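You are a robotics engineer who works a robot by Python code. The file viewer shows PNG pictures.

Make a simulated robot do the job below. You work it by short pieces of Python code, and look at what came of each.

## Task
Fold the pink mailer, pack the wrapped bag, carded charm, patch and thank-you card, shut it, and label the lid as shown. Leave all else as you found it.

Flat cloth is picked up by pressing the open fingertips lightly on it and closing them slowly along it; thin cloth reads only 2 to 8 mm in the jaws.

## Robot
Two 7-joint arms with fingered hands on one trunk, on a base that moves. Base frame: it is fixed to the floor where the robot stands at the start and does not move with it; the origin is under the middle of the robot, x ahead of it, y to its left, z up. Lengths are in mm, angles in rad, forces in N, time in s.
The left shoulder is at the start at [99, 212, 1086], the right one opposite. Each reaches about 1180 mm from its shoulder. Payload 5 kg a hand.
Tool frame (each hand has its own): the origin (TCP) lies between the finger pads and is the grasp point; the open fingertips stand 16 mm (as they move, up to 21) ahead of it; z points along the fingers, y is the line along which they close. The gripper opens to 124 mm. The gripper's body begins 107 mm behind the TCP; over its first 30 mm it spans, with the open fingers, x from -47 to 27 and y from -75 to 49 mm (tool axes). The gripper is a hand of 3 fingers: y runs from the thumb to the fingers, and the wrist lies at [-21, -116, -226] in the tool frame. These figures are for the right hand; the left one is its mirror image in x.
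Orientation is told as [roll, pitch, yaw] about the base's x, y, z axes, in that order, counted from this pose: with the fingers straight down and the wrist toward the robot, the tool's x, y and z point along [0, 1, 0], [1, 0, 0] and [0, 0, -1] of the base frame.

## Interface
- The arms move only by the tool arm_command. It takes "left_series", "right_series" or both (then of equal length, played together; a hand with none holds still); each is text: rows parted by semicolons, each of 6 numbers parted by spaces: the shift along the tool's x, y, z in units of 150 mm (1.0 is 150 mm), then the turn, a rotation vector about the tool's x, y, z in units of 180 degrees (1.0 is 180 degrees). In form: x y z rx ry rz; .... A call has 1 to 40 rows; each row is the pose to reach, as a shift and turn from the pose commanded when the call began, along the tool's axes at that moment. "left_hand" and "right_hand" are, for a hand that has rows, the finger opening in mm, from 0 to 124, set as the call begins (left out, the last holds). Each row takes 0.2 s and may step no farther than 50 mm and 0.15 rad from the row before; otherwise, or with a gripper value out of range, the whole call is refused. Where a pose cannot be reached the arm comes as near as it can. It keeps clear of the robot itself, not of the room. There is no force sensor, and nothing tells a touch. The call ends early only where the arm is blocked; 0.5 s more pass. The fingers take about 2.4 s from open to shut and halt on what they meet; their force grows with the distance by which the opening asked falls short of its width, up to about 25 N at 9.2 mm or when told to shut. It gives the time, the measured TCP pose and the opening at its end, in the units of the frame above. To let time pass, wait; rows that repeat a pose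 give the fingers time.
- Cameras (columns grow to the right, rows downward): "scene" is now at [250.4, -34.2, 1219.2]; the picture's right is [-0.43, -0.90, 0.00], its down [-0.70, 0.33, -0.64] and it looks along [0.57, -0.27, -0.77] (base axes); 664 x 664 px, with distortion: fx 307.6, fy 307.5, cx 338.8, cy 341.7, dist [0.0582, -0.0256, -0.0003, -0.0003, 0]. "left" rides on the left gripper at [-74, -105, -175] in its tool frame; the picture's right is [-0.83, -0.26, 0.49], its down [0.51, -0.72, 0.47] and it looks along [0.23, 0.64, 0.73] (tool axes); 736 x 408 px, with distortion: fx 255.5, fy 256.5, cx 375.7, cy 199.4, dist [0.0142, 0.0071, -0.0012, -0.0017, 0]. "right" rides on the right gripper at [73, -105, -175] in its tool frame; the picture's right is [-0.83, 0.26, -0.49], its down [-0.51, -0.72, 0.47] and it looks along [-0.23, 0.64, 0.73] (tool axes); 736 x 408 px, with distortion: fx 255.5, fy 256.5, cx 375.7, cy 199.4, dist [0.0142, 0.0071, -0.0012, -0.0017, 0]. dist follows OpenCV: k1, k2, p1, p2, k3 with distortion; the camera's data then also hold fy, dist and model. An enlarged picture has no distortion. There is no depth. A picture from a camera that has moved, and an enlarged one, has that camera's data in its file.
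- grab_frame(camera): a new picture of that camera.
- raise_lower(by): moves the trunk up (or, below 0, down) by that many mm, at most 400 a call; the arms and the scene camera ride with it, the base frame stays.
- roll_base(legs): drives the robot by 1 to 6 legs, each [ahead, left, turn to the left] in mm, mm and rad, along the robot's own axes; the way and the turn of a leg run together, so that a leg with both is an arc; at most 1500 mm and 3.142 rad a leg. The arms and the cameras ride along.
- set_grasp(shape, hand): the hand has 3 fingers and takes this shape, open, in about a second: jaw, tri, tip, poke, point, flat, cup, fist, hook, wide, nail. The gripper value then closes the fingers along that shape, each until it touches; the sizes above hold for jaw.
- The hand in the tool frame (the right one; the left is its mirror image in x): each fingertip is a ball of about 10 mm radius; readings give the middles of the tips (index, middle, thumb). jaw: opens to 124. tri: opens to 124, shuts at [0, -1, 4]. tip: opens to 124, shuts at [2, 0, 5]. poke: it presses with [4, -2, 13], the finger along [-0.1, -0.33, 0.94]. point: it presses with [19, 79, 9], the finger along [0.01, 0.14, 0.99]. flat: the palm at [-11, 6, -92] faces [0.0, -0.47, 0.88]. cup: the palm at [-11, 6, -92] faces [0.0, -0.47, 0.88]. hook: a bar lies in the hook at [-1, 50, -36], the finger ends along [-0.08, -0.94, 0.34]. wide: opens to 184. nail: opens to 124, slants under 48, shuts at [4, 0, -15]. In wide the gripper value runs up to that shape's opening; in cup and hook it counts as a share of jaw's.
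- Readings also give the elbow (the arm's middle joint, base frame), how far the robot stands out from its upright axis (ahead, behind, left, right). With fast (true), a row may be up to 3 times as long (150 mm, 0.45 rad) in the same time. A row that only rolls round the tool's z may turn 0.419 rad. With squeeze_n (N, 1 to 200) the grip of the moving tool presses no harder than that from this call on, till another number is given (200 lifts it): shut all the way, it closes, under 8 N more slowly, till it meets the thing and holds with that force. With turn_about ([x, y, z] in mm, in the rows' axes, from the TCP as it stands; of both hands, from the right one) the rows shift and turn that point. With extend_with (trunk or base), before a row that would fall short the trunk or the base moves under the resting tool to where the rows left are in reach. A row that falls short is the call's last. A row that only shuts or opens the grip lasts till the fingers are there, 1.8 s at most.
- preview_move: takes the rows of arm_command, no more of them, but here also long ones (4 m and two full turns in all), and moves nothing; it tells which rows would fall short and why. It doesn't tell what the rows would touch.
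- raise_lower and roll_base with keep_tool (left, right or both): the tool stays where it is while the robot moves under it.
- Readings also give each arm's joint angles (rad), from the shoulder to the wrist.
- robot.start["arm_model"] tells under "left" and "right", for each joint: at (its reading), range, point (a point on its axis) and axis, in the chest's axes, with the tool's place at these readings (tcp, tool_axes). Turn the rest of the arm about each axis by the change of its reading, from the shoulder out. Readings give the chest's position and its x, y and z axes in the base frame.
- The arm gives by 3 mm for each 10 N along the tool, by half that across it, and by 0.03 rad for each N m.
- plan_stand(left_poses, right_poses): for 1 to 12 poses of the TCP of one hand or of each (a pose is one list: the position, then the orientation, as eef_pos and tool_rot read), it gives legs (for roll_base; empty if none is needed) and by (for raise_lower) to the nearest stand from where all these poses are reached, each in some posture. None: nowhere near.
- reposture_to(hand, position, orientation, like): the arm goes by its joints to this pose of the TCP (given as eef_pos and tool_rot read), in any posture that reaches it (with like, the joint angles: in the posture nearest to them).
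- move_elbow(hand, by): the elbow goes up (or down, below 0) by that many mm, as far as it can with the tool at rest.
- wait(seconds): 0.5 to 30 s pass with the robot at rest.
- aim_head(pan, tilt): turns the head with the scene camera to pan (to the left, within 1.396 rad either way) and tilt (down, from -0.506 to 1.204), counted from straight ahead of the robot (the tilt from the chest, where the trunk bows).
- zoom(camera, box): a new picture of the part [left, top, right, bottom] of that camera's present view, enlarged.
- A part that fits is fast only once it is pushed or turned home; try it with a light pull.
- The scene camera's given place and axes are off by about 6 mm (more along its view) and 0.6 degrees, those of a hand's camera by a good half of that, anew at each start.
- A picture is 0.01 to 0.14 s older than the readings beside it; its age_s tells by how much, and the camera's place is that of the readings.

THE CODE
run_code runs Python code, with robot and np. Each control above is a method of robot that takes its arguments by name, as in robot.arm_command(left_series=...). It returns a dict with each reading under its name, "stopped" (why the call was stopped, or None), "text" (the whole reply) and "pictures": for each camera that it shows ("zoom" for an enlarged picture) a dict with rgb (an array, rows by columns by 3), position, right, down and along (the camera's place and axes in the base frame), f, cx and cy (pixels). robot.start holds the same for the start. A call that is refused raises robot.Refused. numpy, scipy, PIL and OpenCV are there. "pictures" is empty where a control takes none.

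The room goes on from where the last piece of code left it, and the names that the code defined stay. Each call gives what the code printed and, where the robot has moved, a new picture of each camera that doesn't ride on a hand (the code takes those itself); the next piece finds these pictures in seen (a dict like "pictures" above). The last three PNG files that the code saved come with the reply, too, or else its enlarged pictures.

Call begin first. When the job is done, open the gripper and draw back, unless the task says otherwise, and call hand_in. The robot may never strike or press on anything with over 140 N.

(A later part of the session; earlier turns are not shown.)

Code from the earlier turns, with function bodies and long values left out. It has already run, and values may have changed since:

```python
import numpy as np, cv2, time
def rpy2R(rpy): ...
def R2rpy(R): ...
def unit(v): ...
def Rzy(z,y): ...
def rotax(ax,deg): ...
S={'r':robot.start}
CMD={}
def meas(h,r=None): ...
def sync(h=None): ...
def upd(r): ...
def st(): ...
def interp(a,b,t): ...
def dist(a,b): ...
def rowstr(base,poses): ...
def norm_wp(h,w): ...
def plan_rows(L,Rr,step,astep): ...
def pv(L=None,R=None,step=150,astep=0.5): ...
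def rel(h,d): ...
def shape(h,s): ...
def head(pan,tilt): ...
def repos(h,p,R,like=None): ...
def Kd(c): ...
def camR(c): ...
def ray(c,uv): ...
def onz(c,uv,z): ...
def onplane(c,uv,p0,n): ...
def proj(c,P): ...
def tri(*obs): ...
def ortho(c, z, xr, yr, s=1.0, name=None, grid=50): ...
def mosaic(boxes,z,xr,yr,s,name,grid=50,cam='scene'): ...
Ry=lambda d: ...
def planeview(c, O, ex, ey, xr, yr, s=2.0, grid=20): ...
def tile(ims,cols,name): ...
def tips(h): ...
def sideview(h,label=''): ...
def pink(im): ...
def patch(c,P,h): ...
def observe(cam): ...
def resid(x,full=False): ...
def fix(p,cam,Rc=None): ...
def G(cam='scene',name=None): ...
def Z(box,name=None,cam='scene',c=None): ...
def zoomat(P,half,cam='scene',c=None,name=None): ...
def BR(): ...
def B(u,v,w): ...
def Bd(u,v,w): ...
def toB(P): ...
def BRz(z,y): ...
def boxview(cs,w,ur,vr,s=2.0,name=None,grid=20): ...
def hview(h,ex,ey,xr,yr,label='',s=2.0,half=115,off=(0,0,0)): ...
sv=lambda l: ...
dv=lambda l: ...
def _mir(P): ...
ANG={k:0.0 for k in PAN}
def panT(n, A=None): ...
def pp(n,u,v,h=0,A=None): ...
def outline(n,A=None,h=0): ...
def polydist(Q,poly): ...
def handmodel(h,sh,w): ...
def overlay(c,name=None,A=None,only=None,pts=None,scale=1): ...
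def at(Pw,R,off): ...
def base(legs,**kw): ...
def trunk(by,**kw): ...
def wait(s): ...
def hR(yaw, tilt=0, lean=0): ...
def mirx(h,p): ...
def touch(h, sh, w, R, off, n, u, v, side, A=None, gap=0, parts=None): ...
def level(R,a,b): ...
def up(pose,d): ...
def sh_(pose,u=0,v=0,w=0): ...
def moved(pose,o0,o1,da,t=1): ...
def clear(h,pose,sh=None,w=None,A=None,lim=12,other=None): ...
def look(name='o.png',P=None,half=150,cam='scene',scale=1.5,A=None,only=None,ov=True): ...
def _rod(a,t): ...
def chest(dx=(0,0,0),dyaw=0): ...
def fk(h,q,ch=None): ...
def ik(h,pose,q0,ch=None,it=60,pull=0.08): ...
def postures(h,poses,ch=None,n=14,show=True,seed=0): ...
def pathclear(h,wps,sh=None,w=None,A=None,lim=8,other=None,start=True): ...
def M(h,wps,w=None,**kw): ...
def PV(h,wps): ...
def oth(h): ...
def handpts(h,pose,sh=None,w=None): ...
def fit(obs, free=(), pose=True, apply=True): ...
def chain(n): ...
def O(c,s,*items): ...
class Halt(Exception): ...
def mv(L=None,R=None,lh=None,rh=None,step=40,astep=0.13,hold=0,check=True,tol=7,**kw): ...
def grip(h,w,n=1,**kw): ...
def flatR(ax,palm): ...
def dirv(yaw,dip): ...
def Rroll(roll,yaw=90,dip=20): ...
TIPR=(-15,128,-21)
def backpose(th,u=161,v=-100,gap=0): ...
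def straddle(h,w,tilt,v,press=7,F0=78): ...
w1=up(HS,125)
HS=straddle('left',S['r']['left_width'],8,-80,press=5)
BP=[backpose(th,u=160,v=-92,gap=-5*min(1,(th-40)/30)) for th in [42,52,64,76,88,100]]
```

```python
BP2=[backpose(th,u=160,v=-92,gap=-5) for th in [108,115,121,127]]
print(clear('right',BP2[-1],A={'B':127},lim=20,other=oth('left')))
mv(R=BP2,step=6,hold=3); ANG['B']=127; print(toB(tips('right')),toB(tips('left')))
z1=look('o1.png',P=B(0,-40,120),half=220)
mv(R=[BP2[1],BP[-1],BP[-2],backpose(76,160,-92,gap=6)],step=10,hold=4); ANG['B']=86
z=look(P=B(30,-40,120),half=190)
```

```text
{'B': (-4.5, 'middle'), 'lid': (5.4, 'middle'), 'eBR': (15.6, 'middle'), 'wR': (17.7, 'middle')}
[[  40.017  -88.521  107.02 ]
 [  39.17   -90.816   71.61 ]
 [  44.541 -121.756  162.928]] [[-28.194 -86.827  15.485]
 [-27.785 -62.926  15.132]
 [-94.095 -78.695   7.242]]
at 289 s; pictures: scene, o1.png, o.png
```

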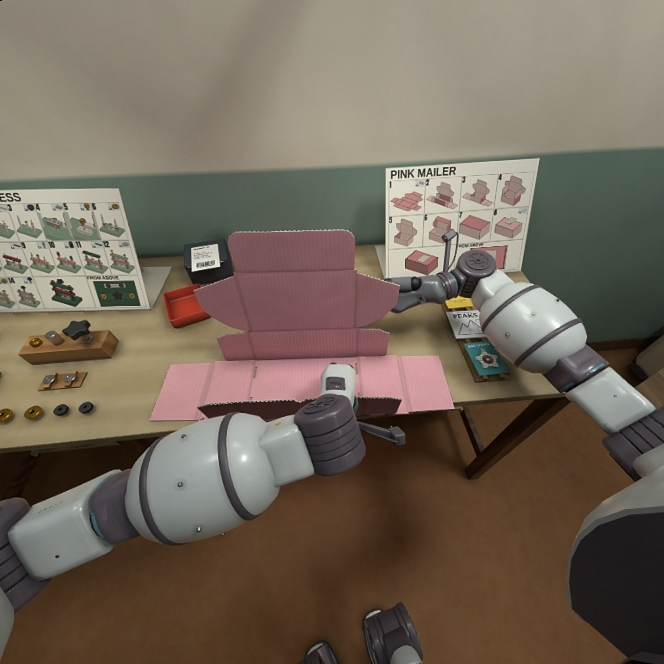

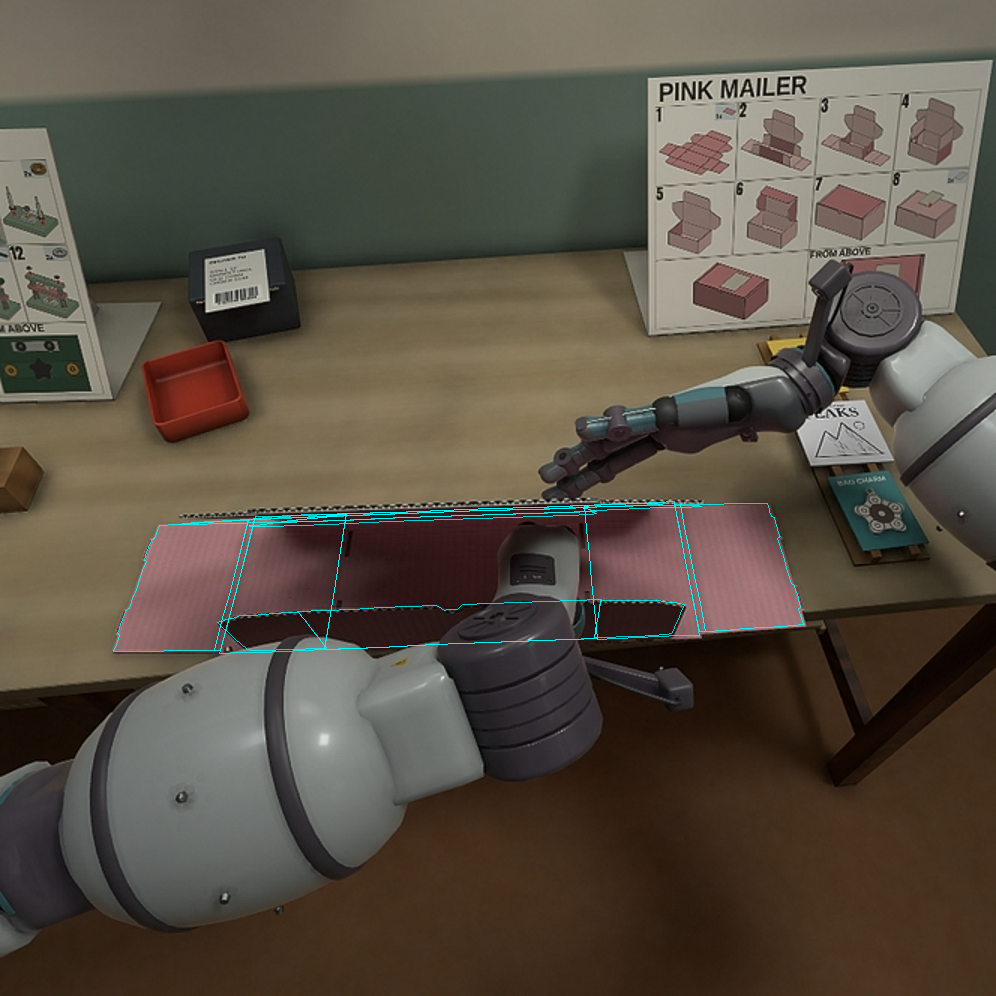

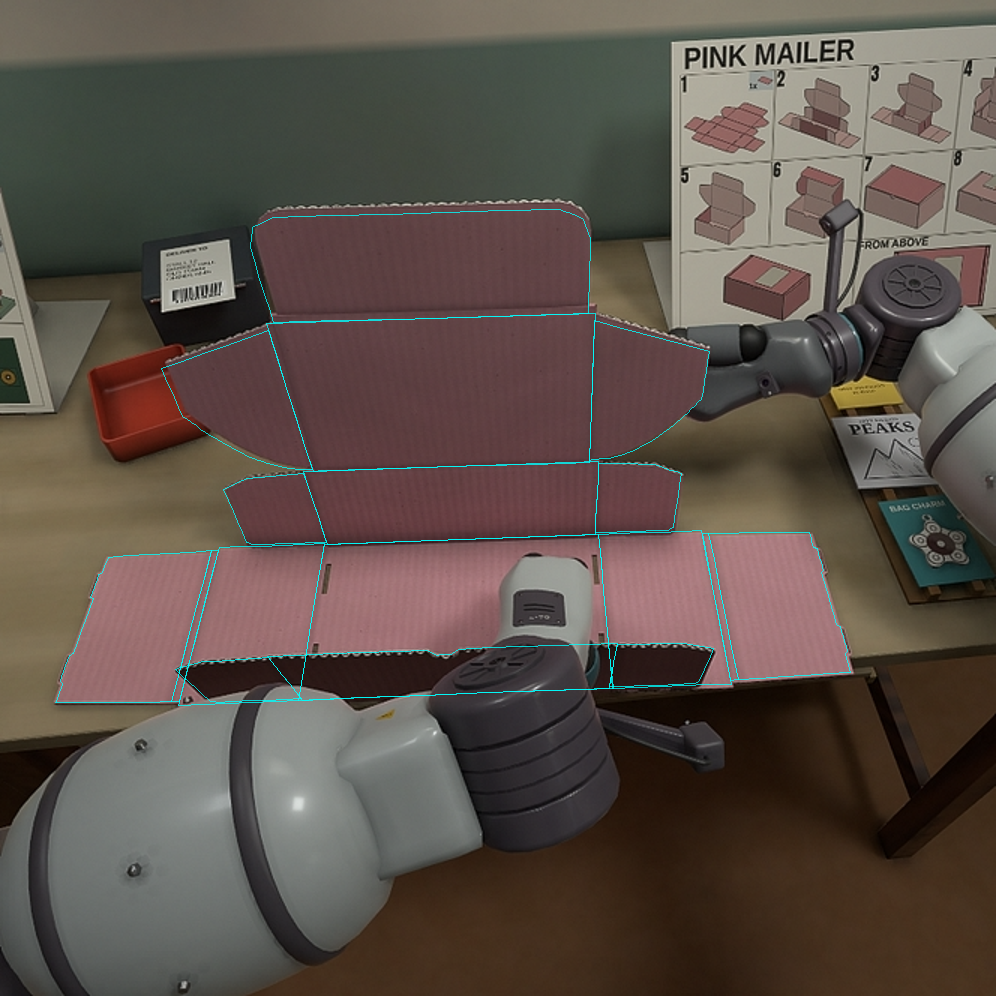

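```python
fl=[('iR',-72,-326.7,852,674),('iR',72,-326.7,812,534),('iL',-72,326.7,55,702),('iL',72,326.7,108,557),('floor',41,121.8,327,579)]
fit(O(z,1.5,*fl,('lid',325.5,-117.5,596,305),('lid',325.5,117.5,266,316),('eBR',156.6,-198.3,682,474),('eBL',156.6,198.3,223,490),('F',-165,0,445,656),('eFR',-156.6,-198.3,715,650)),['B','lid','F'])
BP2=[backpose(th,u=160,v=-92,gap=-5) for th in [82,92,102,112,120,126,131]]
mv(R=BP2,step=7,hold=3); print(toB(tips('right')))
mv(R=[BP2[4],BP2[2],BP2[1],backpose(76,160,-92,gap=6)],step=10,hold=4)
z=look(P=B(30,-40,120),half=190)
```

```text
o [523.2 -32.9 798.5] a -2.74 {'B': np.float64(85.3), 'lid': np.float64(-2.7), 'F': np.float64(84.0)} res [0.1 1.2 1.1 0.4 1.4 1.4 2.5 0.6 1.  0.2 0.7]
[[  34.333  -86.718  103.534]
 [  35.971  -88.526   69.12 ]
 [  37.211 -119.512  159.811]]
at 299 s; pictures: scene, o.png
```

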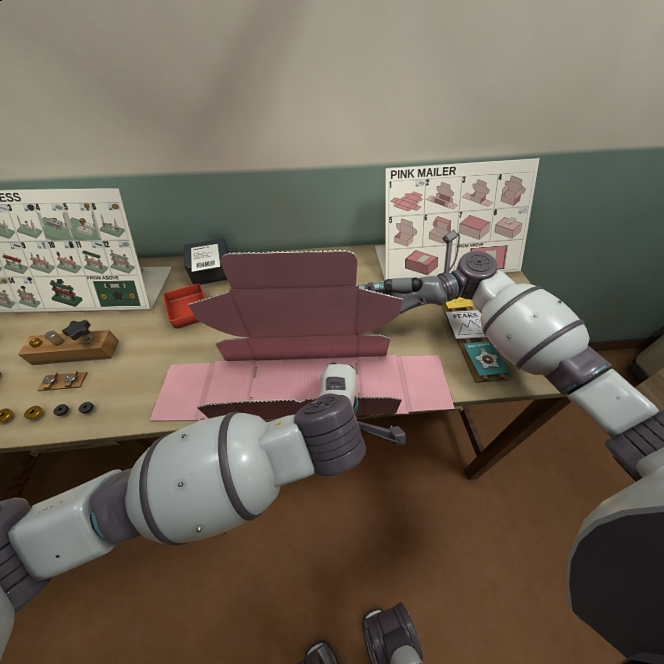

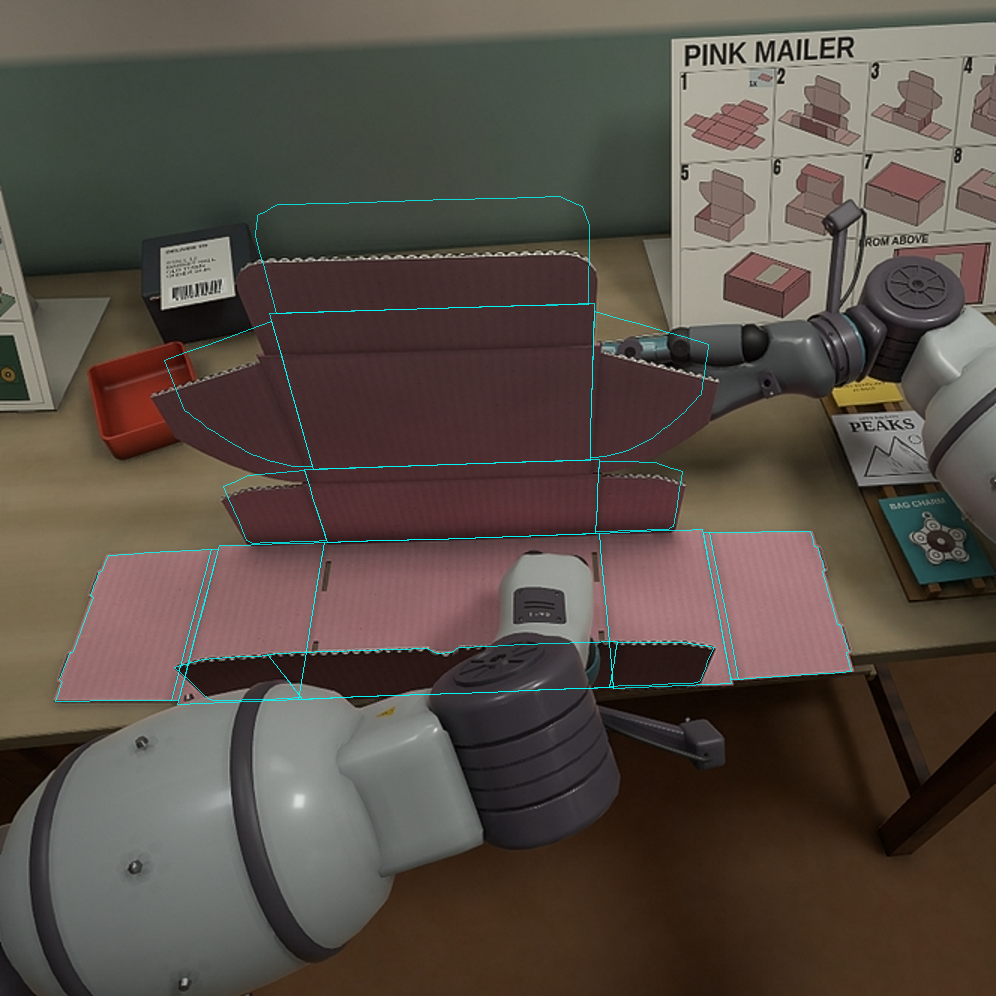

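```python
fit(O(z,1.5,('lid',325.5,-117.5,602,346),('lid',325.5,117.5,257,356),('eBR',156.6,-198.3,685,485),('eBL',156.6,198.3,221,498),('wL',288,205,151,396),('wR',288,-205,719,380)),['B','lid'],pose=False)
st()
```

```text
o [523.2 -32.9 798.5] a -2.74 {'B': np.float64(95.1), 'lid': np.float64(-1.1)} res [1.4 0.2 1.1 1.  0.7 1.2]
left p [ 461.2 -110.8  812.9] z [ 0.15 -0.   -0.99] y [ 0.99 -0.05  0.15] w 45.5 jaw err [-0.2 -0.9  4.8] 0.9 elb [212. 346. 965.] q [ 1.2   0.39 -1.53  2.19  0.05 -1.54  1.28]
right p [ 593.1 -193.7  982.1] z [-0.61  0.7   0.37] y [ 0.31  0.65 -0.7 ] w 119.1 flat err [-0.3  0.5  0.8] 0.3 elb [ 266. -586.  943.] q [ 0.56  0.77 -0.1   1.6   2.22 -1.48  1.03]
clock 298.9 base [-44.3, -117.2, 0.313] trunk [-472.0, 92.0]
at 299 s; pictures: none, as the robot has not moved
```

```python
def backin(th,gap=0,v=-95):
    return touch('right','flat',None,Rroll(90,76,22),TIPR,'B',150,v,1,{'B':th},gap=gap,parts=('middle',))
Pi=backin(95,12)
w0=sh_(CMD['right'],10,-135,25); w1=sh_(Pi,-10,-135,35)
print(clear('right',Pi,other=oth('left')),pathclear('right',[w0,w1,Pi],other=oth('left')),PV('right',[w0,w1,Pi]))
for th in (80,65): print(clear('right',backin(th),A={'B':th}))
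```

```text
{'B': (11.8, 'middle'), 'eBR': (11.1, 'middle')} {} every row is in reach
{'B': (-0.0, 'middle'), 'lid': (6.9, 'middle'), 'eBR': (1.1, 'middle'), 'wR': (5.8, 'middle')}
{'B': (0.0, 'middle'), 'lid': (7.1, 'middle'), 'eBR': (2.5, 'middle'), 'wR': (8.0, 'middle')}
at 299 s; pictures: scene
```

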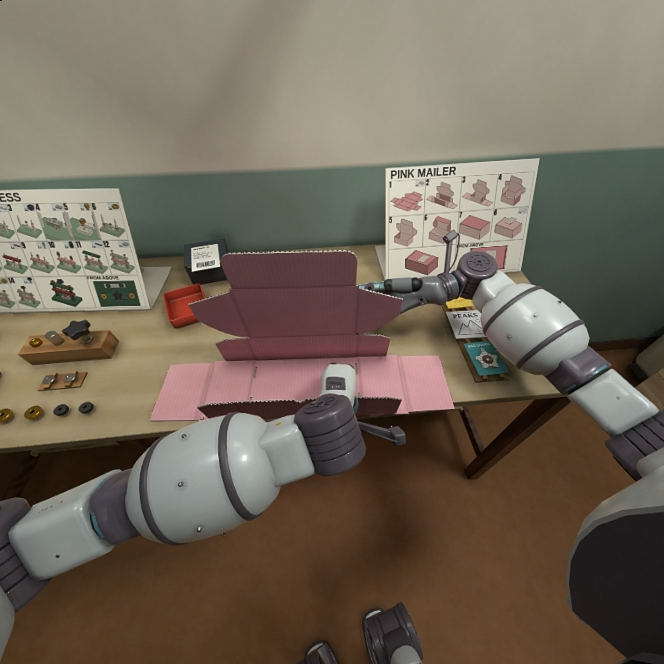

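```python
mv(R=[w0,w1,Pi],step=30)
def pushback(th):
    mv(R=[backin(t) for t in np.linspace(ANG['B'],th,4)],step=6,hold=2); print(toB(tips('right')))
    mv(R=[backin(90),Pi],step=8,hold=5)
pushback(72)
z=look(P=B(30,-40,120),half=190)
```

```text
[[  83.77   -93.808  109.606]
 [  92.32   -94.049   75.371]
 [  68.308 -129.966  161.609]]
at 308 s; pictures: scene, o.png
```

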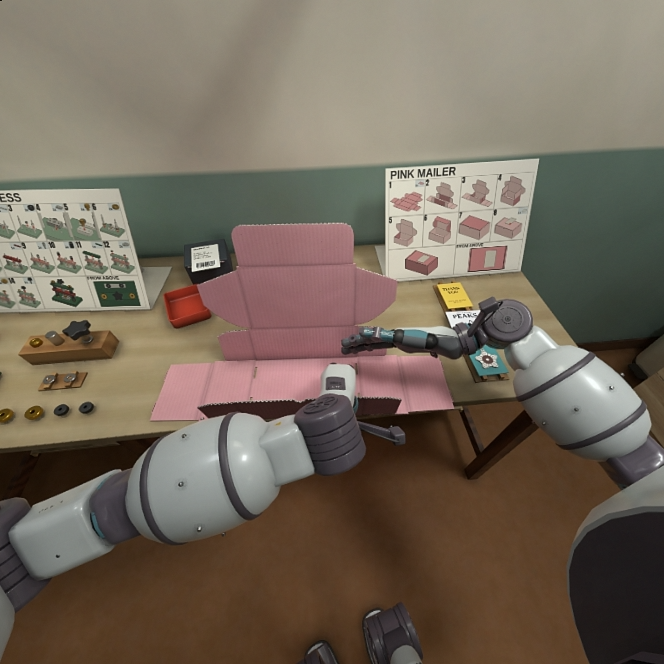

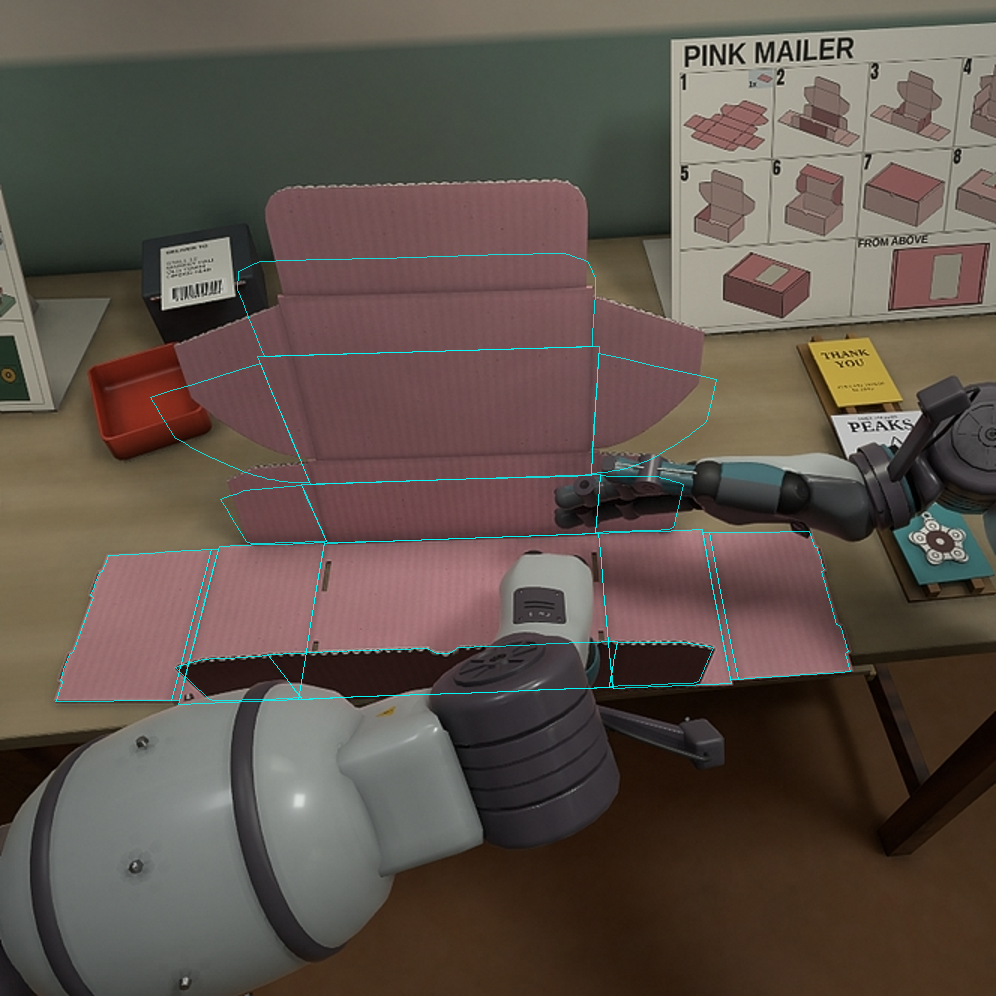

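```python
fit(O(z,1.5,('lid',325.5,-117.5,594,286),('lid',325.5,117.5,277,296),('eBL',156.6,198.3,227,480),('wL',288,205,176,343),('wR',288,-205,702,329)),['B','lid'],pose=False)
Pb=backpose(70,160,-92,gap=8); w0=sh_(Pb,10,-135,25)
print(pathclear('right',[w1,w0,Pb]))
mv(R=[w1,w0,Pb],step=30)
lib13=r'''
def autofit(c,free,only=None,rng=15,verbose=True,pose=False,iters=3):
    # fit angles by the strongest picture edges near the model's free outline
    g=cv2.GaussianBlur(c['rgb'].astype(np.float32),(0,0),1.0)
    return g
'''
def pushfwd(th):
    t0=ANG['B']; ths=list(np.linspace(t0-4,th,7))
    mv(R=[backpose(t,160,-92,gap=-5) for t in ths],step=7,hold=3); print(toB(tips('right'))[1])
    mv(R=[backpose(t,160,-92,gap=-5) for t in ths[-2:0:-1]]+[backpose(74,160,-92,gap=6)],step=8,hold=4)
pushfwd(120)
ANG['B']=85; ANG['lid']=-2.5
z=look(P=B(30,-40,120),half=190)
```

```text
o [523.2 -32.9 798.5] a -2.74 {'B': np.float64(78.1), 'lid': np.float64(-1.7)} res [1.8 0.8 0.3 1.3 0.6]
{}
[ 49.215 -91.98   74.468]
at 322 s; pictures: scene, o.png
```

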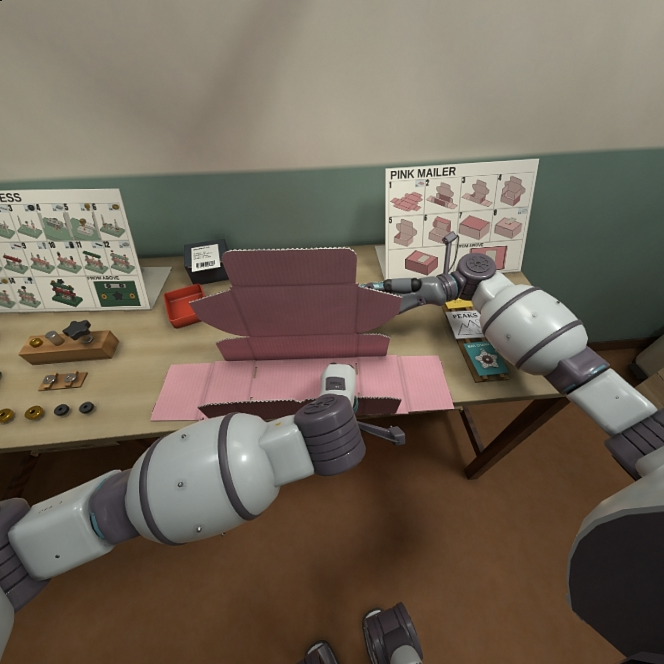

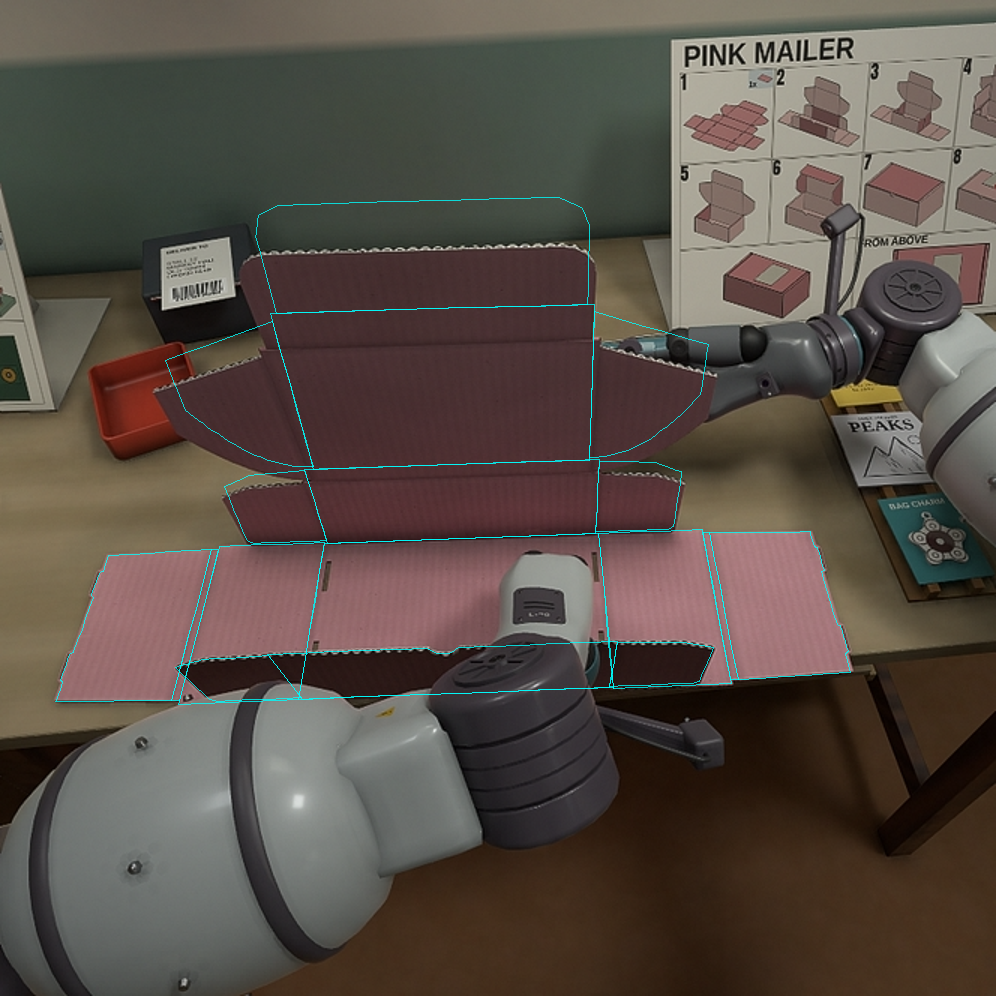

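```python
ANG['B']=94; ANG['lid']=-1
mv(R=[w0,w1,Pi],step=30)
mv(R=[backin(94),backin(88)],step=3,hold=2); print(toB(tips('right')))
mv(R=[Pi],step=5,hold=2); ANG['B']=88
z=look(P=B(30,-40,120),half=190)
```

```text
[[  58.032  -94.302  107.312]
 [  64.38   -94.575   73.266]
 [  42.601 -130.324  159.418]]
at 331 s; pictures: scene, o.png
```

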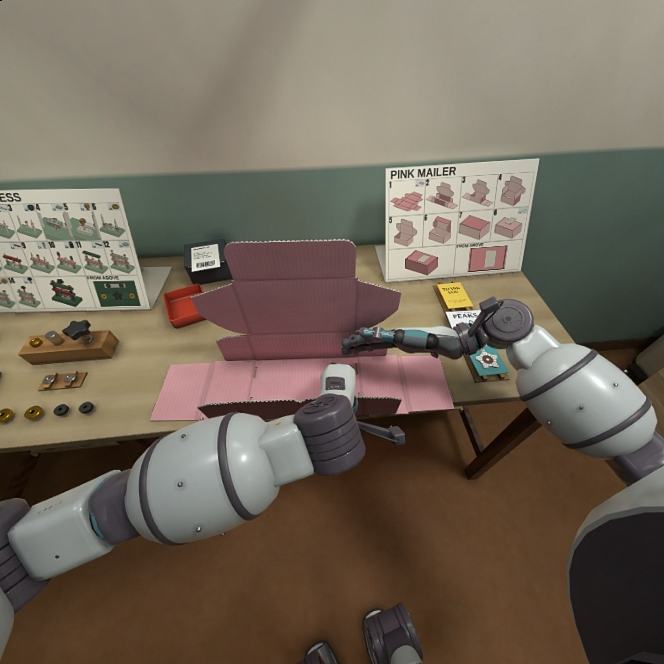

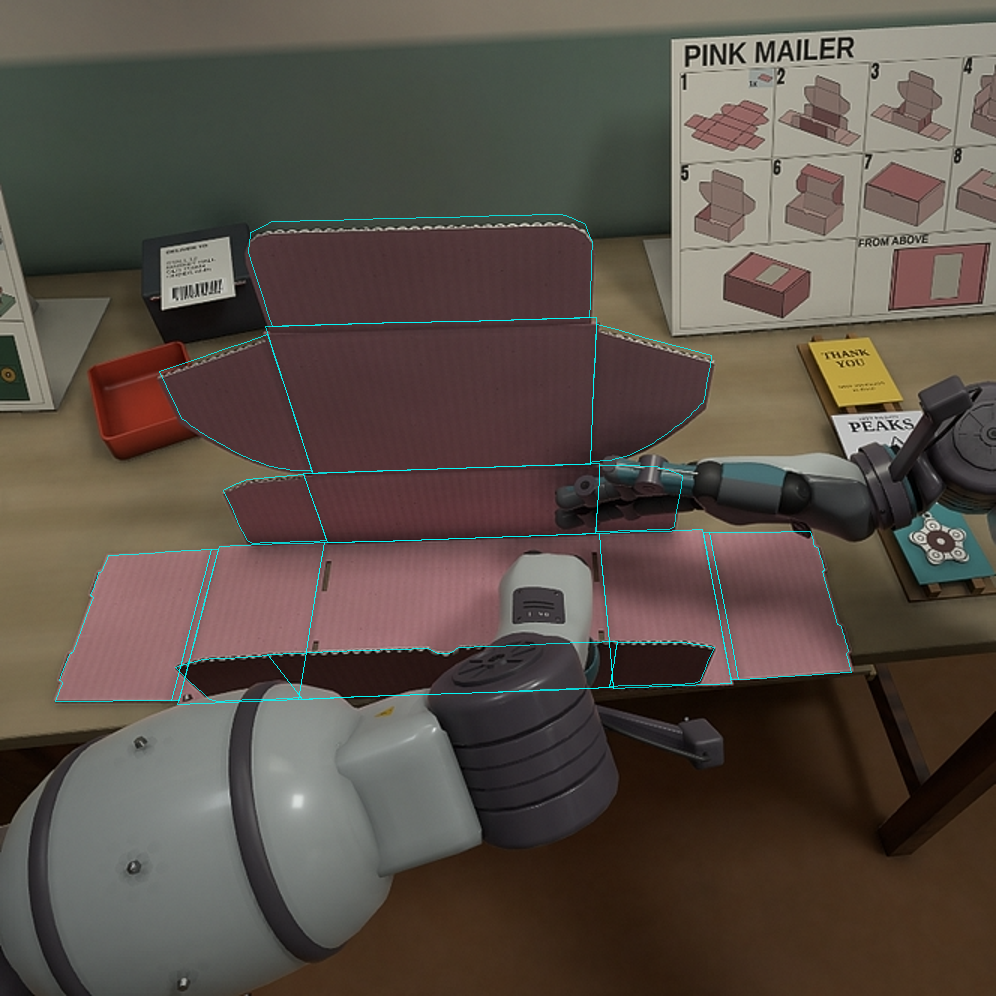

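```python
ANG['B']=88.8; ANG['lid']=-0.5
mv(R=[w1,sh_(w1,-30,-20,60)],step=30)
mv(L=[up(CMD['left'],14)],step=6); mv(L=[sh_(CMD['left'],-8,0,30),sh_(CMD['left'],-8,0,115)],step=20)
PT=(20,84,2)
Pp=at(B(20,-240,190),hR(90,20),PT)
print(pathclear('right',[Pp]),PV('right',[Pp]))
mv(R=[Pp]); shape('right','point'); print(S['r']['right_fingertips'])
for tilt in (12,18,24):
  for lean in (0,-10):
    HP=touch('right','point',None,hR(88,tilt,lean),PT,'floor',38,-10,1)
    print(tilt,lean,clear('right',HP,A={'F':133},lim=25))
st()
```

```text
{} every row is in reach
[[19.0, 78.5, -0.9], [-14.0, -9.2, -66.8], [26.1, 41.0, -33.1]]
12 0 {'floor': (-0.0, 'index'), 'B': (-11.0, 'palm2'), 'lid': (-12.8, 'palm2'), 'eBR': (-1.3, 'palm2'), 'wR': (-15.2, 'wrist'), 'table': (2.8, 'index')}
12 -10 {'floor': (-0.0, 'index'), 'F': (16.3, 'thumb'), 'B': (3.8, 'middle'), 'lid': (5.7, 'palm2'), 'eFR': (17.5, 'thumb'), 'eBR': (13.8, 'middle'), 'wR': (9.6, 'palm2'), 'table': (2.8, 'index')}
18 0 {'floor': (-0.0, 'index'), 'B': (-12.7, 'palm2'), 'lid': (-12.1, 'palm2'), 'eBR': (-10.9, 'palm2'), 'wR': (-11.6, 'palm2'), 'oR': (23.8, 'thumb'), 'table': (2.8, 'index')}
18 -10 {'floor': (-0.0, 'index'), 'F': (19.8, 'thumb'), 'B': (3.8, 'middle'), 'lid': (5.8, 'palm2'), 'eFR': (18.6, 'thumb'), 'eBR': (10.2, 'palm2'), 'wR': (8.5, 'palm2'), 'oR': (23.3, 'thumb'), 'table': (2.8, 'index')}
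24 0 {'floor': (-0.0, 'index'), 'B': (-12.6, 'palm2'), 'lid': (-5.5, 'palm2'), 'eBR': (-11.8, 'palm2'), 'wR': (-3.4, 'palm2'), 'oR': (12.5, 'thumb'), 'table': (2.8, 'index')}
24 -10 {'floor': (-0.0, 'index'), 'F': (22.8, 'palm'), 'B': (3.8, 'middle'), 'lid': (7.0, 'palm2'), 'eFR': (19.9, 'thumb'), 'eBR': (8.4, 'palm2'), 'wR': (9.2, 'palm2'), 'oR': (12.0, 'thumb'), 'table': (2.8, 'index')}
left p [ 453.3 -110.1  936.7] z [ 0.14 -0.01 -0.99] y [ 0.99 -0.04  0.14] w 44.1 jaw err [-0.1 -0.6 -0.4] 0.1 elb [259. 338. 998.] q [ 1.31  0.33 -1.39  2.34  0.26 -1.77  1.24]
right p [ 547.7 -354.8  962.2] z [ 0.02  0.34 -0.94] y [0.04 0.94 0.34] w 0.1 point err [-0.1 -0.7  0.6] 0.3 elb [ 168. -636.  952.] q [ 0.25  0.78  0.48  2.01  1.78 -1.56 -0.98]
clock 339.9 base [-44.3, -117.2, 0.313] trunk [-472.0, 92.0]
at 340 s; pictures: scene
```

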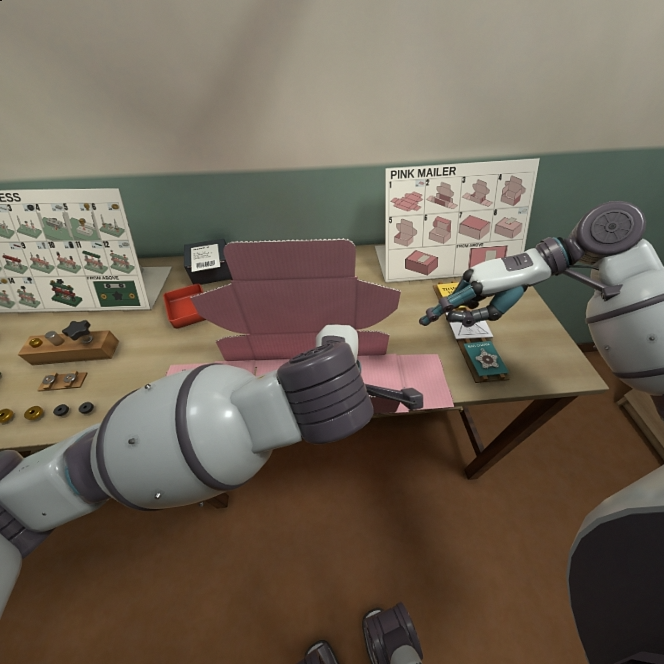

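```python
PTL=(-20,84,2)
mv(L=[(B(-150,120,150),hR(-45,0))])
shape('left','point'); print(S['r']['left_fingertips'])
HP=touch('right','point',None,hR(88,16,-8),PT,'floor',27,-10,1)
print(clear('right',HP,A={'F':133},lim=25), pathclear('right',[sh_(HP,0,-60,60),up(HP,15),HP]))
def frontpose(th,v=15,gap=0):
    return touch('left','point',None,hR(-40,np.interp(th,[84,133],[5,-5])),PTL,'F',-152,v,-1,{'F':th},gap=gap)
FPs=[frontpose(t) for t in (84,95,105,115,125,133)]
for t,P in zip((84,95,105,115,125,133),FPs): print(t,clear('left',P,A={'F':t},other=('right',HP,None,None)))
print(PV('left',[sh_(FPs[0],-25,0,20)]+FPs),pathclear('left',[sh_(FPs[0],-25,0,20)]))
mv(R=[sh_(HP,0,-60,60),up(HP,12)],step=25)
for d in (0,-4,-8,-12):
    mv(R=[up(HP,d)],step=5,hold=1); print(d,(meas('right')[0]-CMD['right'][0]).round(1),S['r']['right_fingertips'][0],toB(tips('right'))[0].round(1))
```

```text
[[-18.6, 81.7, -2.2], [13.9, -8.5, -67.6], [-24.3, 39.3, -32.2]]
{'floor': (-0.0, 'index'), 'F': (10.5, 'thumb'), 'B': (13.3, 'palm2'), 'lid': (13.1, 'palm2'), 'eFR': (10.2, 'thumb'), 'eBR': (18.1, 'palm2'), 'wR': (15.7, 'palm2'), 'table': (2.8, 'index')} {'floor': (-0.0, 'index', '26/26'), 'table': (2.8, 'index', '26/26')}
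84 {'F': (0.0, 'index')}
95 {'F': (-0.0, 'index')}
105 {'F': (-0.0, 'index')}
115 {'F': (-0.0, 'index')}
125 {'F': (0.0, 'index')}
133 {'F': (0.0, 'index')}
every row is in reach {}
0 [ 0.2  1.7 -0.6] [19.1, 76.3, -0.2] [ 27.6 -16.3  13.3]
-4 [-0.3 -0.6  1.4] [18.6, 78.2, -1.1] [ 27.6 -17.2  13.2]
-8 [-1.4  0.3  3.9] [18.0, 79.2, -0.2] [ 27.2 -15.6  12.4]
-12 [1.2 0.5 4.8] [18.1, 78.7, -0.9] [ 29.5 -16.1  10.4]
at 350 s; pictures: scene
```

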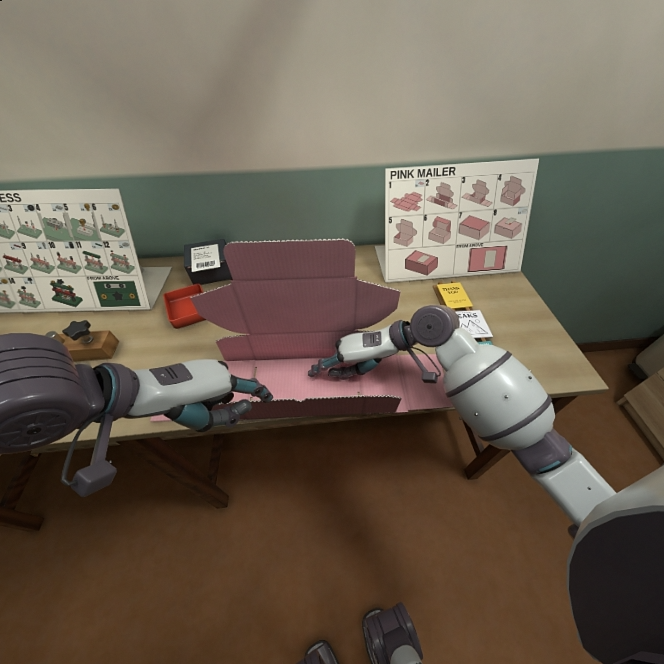

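```python
st()
mv(L=[sh_(FPs[0],-25,0,20),sh_(FPs[0],-8,0,0)]); mv(L=FPs,step=7,hold=3); print(toB(tips('left'))[0],S['r']['left_fingertips'][0])
ANG['F']=133; z1=look('o1.png',P=B(0,-20,60),half=170)
mv(L=FPs[-2::-1]+[sh_(FPs[0],-25,0,10)],step=7,hold=2); ANG['F']=90
z=look(P=B(0,-20,60),half=170)
```

```text
left p [378.6  93.1 948.2] z [-0. -0. -1.] y [ 0.67 -0.74 -0.  ] w 0.0 point err [-0.5 -1.  -0.3] 0.2 elb [  55.  552. 1154.] q [ 1.46  1.03 -1.31  2.41  1.13 -1.01  0.22]
right p [ 563.5 -127.1  786.5] z [ 0.16  0.29 -0.94] y [0.08 0.95 0.3 ] w 0.0 point err [1.2 0.5 4.8] 1.7 elb [ 164. -519.  864.] q [ 0.35  0.5  -0.02  2.    1.22 -1.2  -0.98]
clock 349.6 base [-44.3, -117.2, 0.313] trunk [-472.0, 92.0]
[-39.567  17.981  66.158] [-19.7, 78.1, 0.5]
at 358 s; pictures: scene, o1.png, o.png
```

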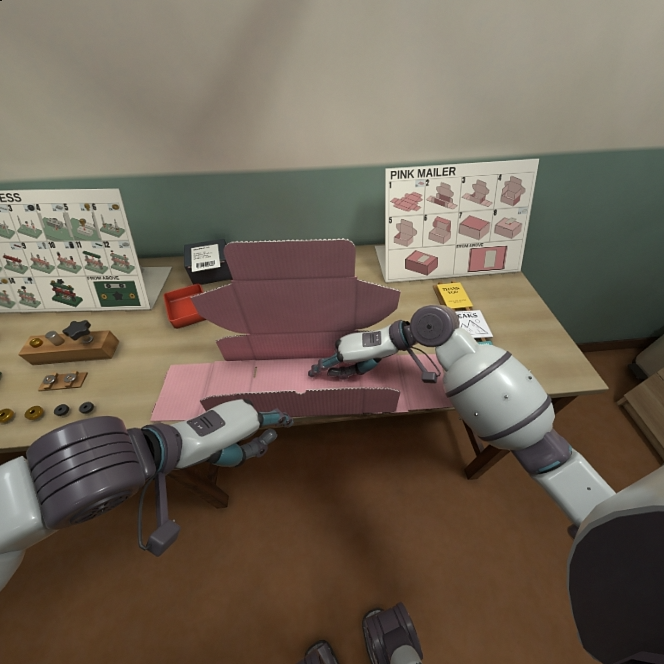

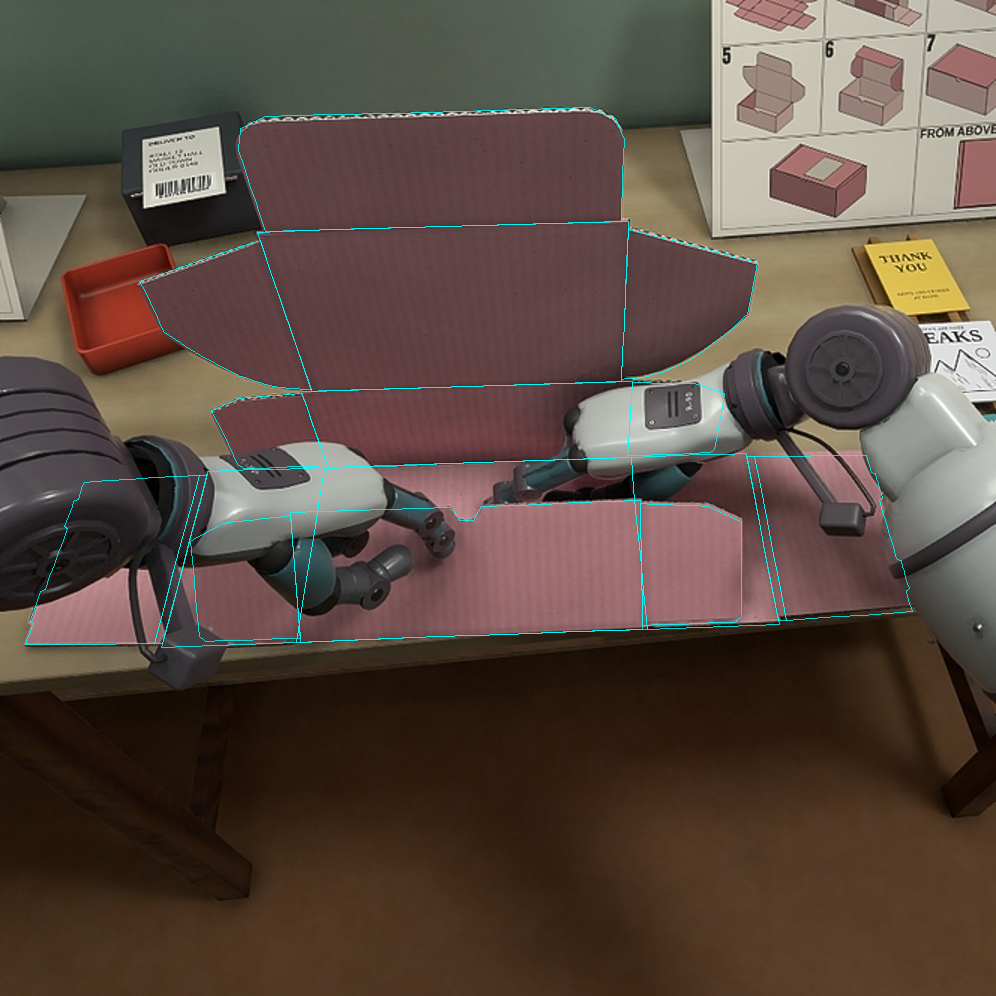

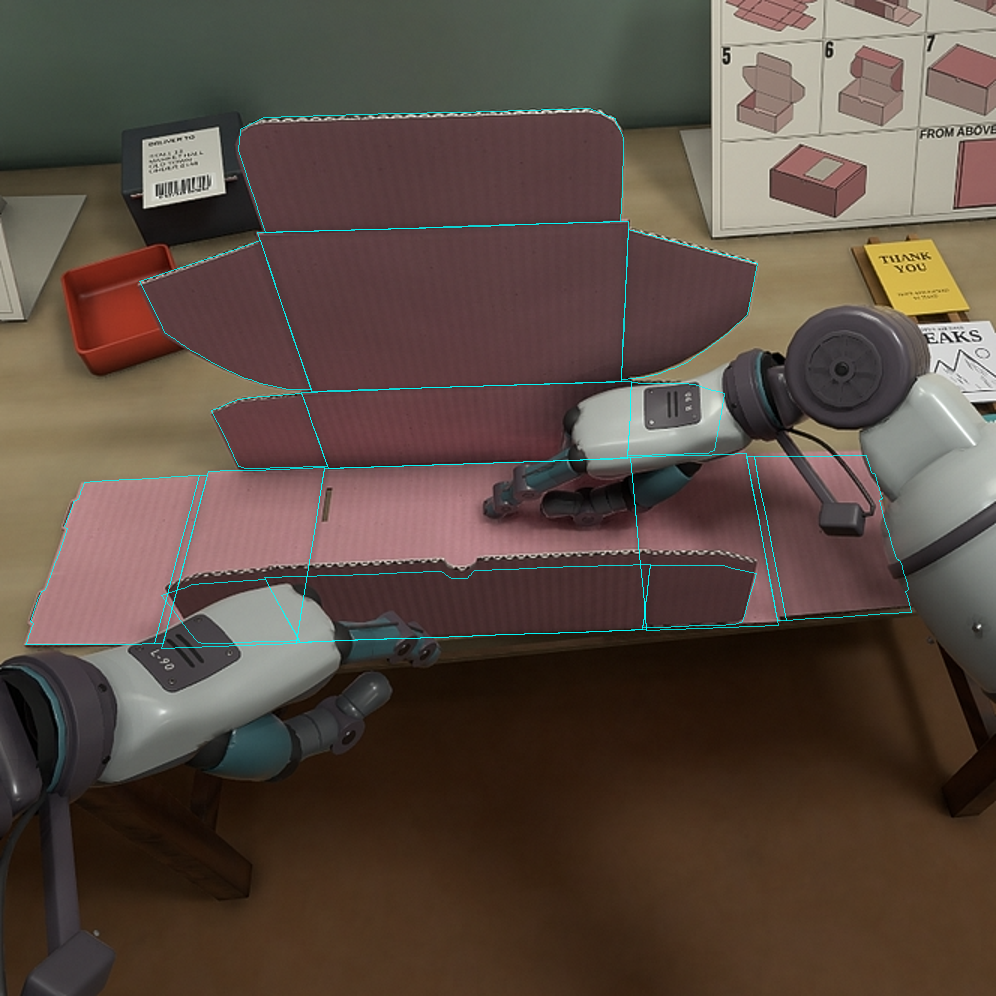

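```python
ANG['F']=96
def frontin(th,gap=0,v=75): return touch('left','point',None,hR(-100,10,0),PTL,'F',-157,v,1,{'F':th},gap=gap)
Pi=frontin(96,10); w0=sh_(CMD['left'],0,40,70); w1=up(Pi,60)
print(clear('left',Pi,other=oth('right')),pathclear('left',[w0,w1,Pi]),PV('left',[w0,w1,Pi]))
mv(L=[w0,w1,Pi],step=30); mv(L=[frontin(96),frontin(88)],step=3,hold=2); print(toB(tips('left'))[0]); mv(L=[Pi,w1],step=12)
ANG['F']=88.5
z=look(P=B(0,-20,60),half=170)
def earpose(h,n,th,gap=0,r=57,w=27,yaw=None,tilt=22):
    sg=1 if n[2]=='L' else -1; fb=1 if n[1]=='B' else -1
    if yaw is None: yaw=np.interp(th,[0,90,135],[-70,-90,-100]) if fb<0 else np.interp(th,[0,90,135],[-95,-85,-75])
    return touch(h,'point',None,hR(yaw*sg,tilt,0),PTL if h=='left' else PT,n,fb*(78+w),sg*(125.5+r),-1,{n:th},gap=gap)
for n in ('eFL','eBL'):
    for th in (0,20,45,70,90,110,130):
        P=earpose('left',n,th); print(n,th,clear('left',P,A={n:th},other=oth('right'),lim=10))
```

```text
{'F': (10.0, 'index')} {} every row is in reach
[-65.662  81.58   80.919]
eFL 0 {'eFL': (-0.0, 'index')}
eFL 20 {'eFL': (-0.0, 'index')}
eFL 45 {'eFL': (0.0, 'index')}
eFL 70 {'eFL': (-0.0, 'index')}
eFL 90 {'eFL': (-0.0, 'index')}
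eFL 110 {'eFL': (0.0, 'index')}
eFL 130 {'eFL': (0.0, 'index')}
eBL 0 {'eBL': (0.0, 'index')}
eBL 20 {'eBL': (-0.0, 'index')}
eBL 45 {'eBL': (-0.0, 'index')}
eBL 70 {'eBL': (-0.0, 'index')}
eBL 90 {'eBL': (-0.0, 'index')}
eBL 110 {'eBL': (-0.0, 'index')}
eBL 130 {'eBL': (-0.0, 'index')}
at 366 s; pictures: scene, o.png
```

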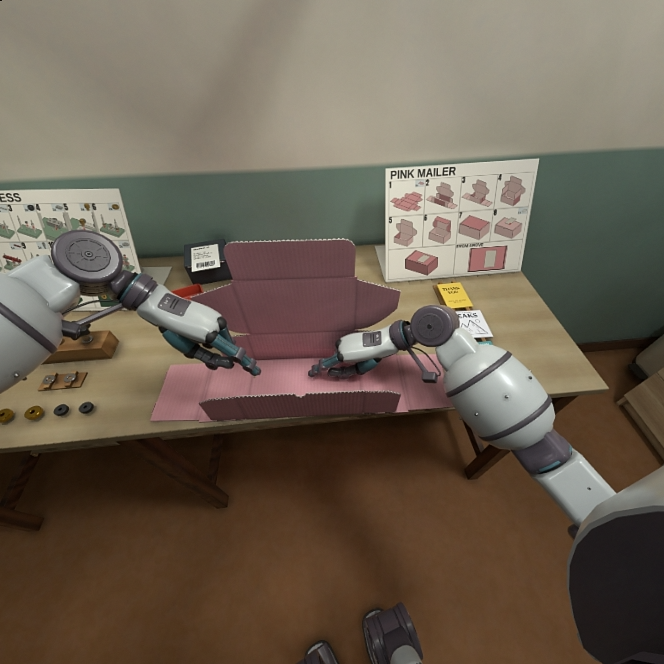

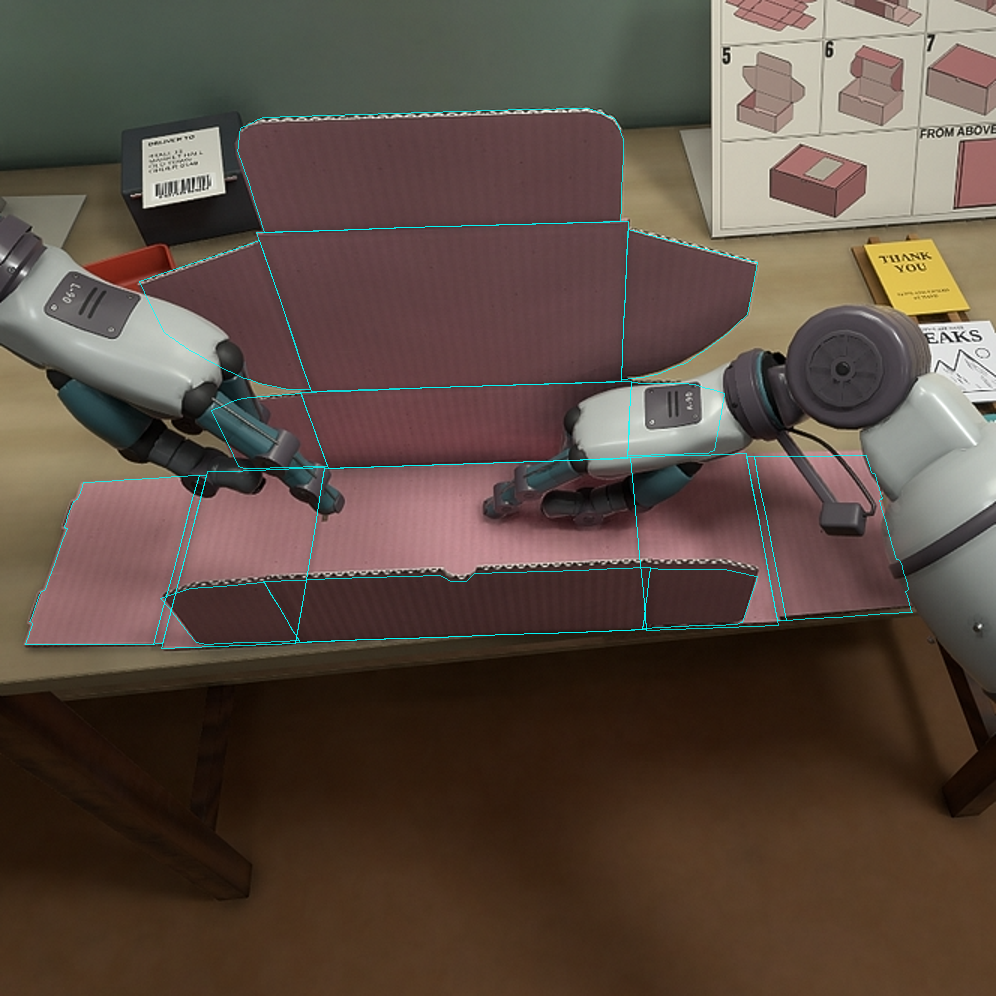

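```python
ANG['F']=91
def foldear(h,n,top,start=0,tilt=12,gap=-2,back=70,run=True):
    ths=[t for t in (0,15,30,45,60,75,90,105,118) if start<=t<top-4]+[top]
    Ps=[earpose(h,n,t,tilt=tilt,gap=gap*min(1,t/30)) for t in ths]
    P0=earpose(h,n,ths[0],gap=14,tilt=tilt)
    for t,P in zip(ths,Ps):
        c_={k:v for k,v in clear(h,P,A={n:t},other=oth('right' if h=='left' else 'left'),lim=5).items() if k!=n}
        if c_: print('near',t,c_)
    return P0,Ps,[earpose(h,n,t,tilt=tilt,gap=3) for t in (top-12,100,88,back)]
P0,Ps,Pr_=foldear('left','eFL',128)
w0=up(P0,115); print(pathclear('left',[w0,P0]),PV('left',[w0,P0]+Ps))
mv(L=[w0,P0],step=30); mv(L=Ps,step=7,hold=3); ANG['eFL']=128; print(S['r']['left_fingertips'][0]); st()
z1=look('o1.png',P=B(-20,110,50),half=90)
mv(L=Pr_,step=7,hold=2); ANG['eFL']=90
z=look(P=B(-20,110,50),half=90)
```

```text
{} every row is in reach
[-18.8, 77.2, 0.5]
left p [536.2 141.5 810.5] z [-0.04 -0.21 -0.98] y [-0.19 -0.96  0.21] w 118.8 point err [ 2.3  1.5 -0. ] 0.2 elb [ 185.  467. 1084.] q [ 1.43  0.67 -1.33  1.5   2.02 -1.26 -1.49]
right p [ 563.2 -125.2  788.7] z [ 0.16  0.29 -0.94] y [0.08 0.95 0.31] w 118.9 point err [0.9 2.4 7. ] 1.8 elb [ 165. -514.  859.] q [ 0.35  0.5  -0.02  2.01  1.21 -1.19 -0.97]
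clock 374.3 base [-44.3, -117.2, 0.313] trunk [-472.0, 92.0]
at 378 s; pictures: scene, o1.png, o.png
```

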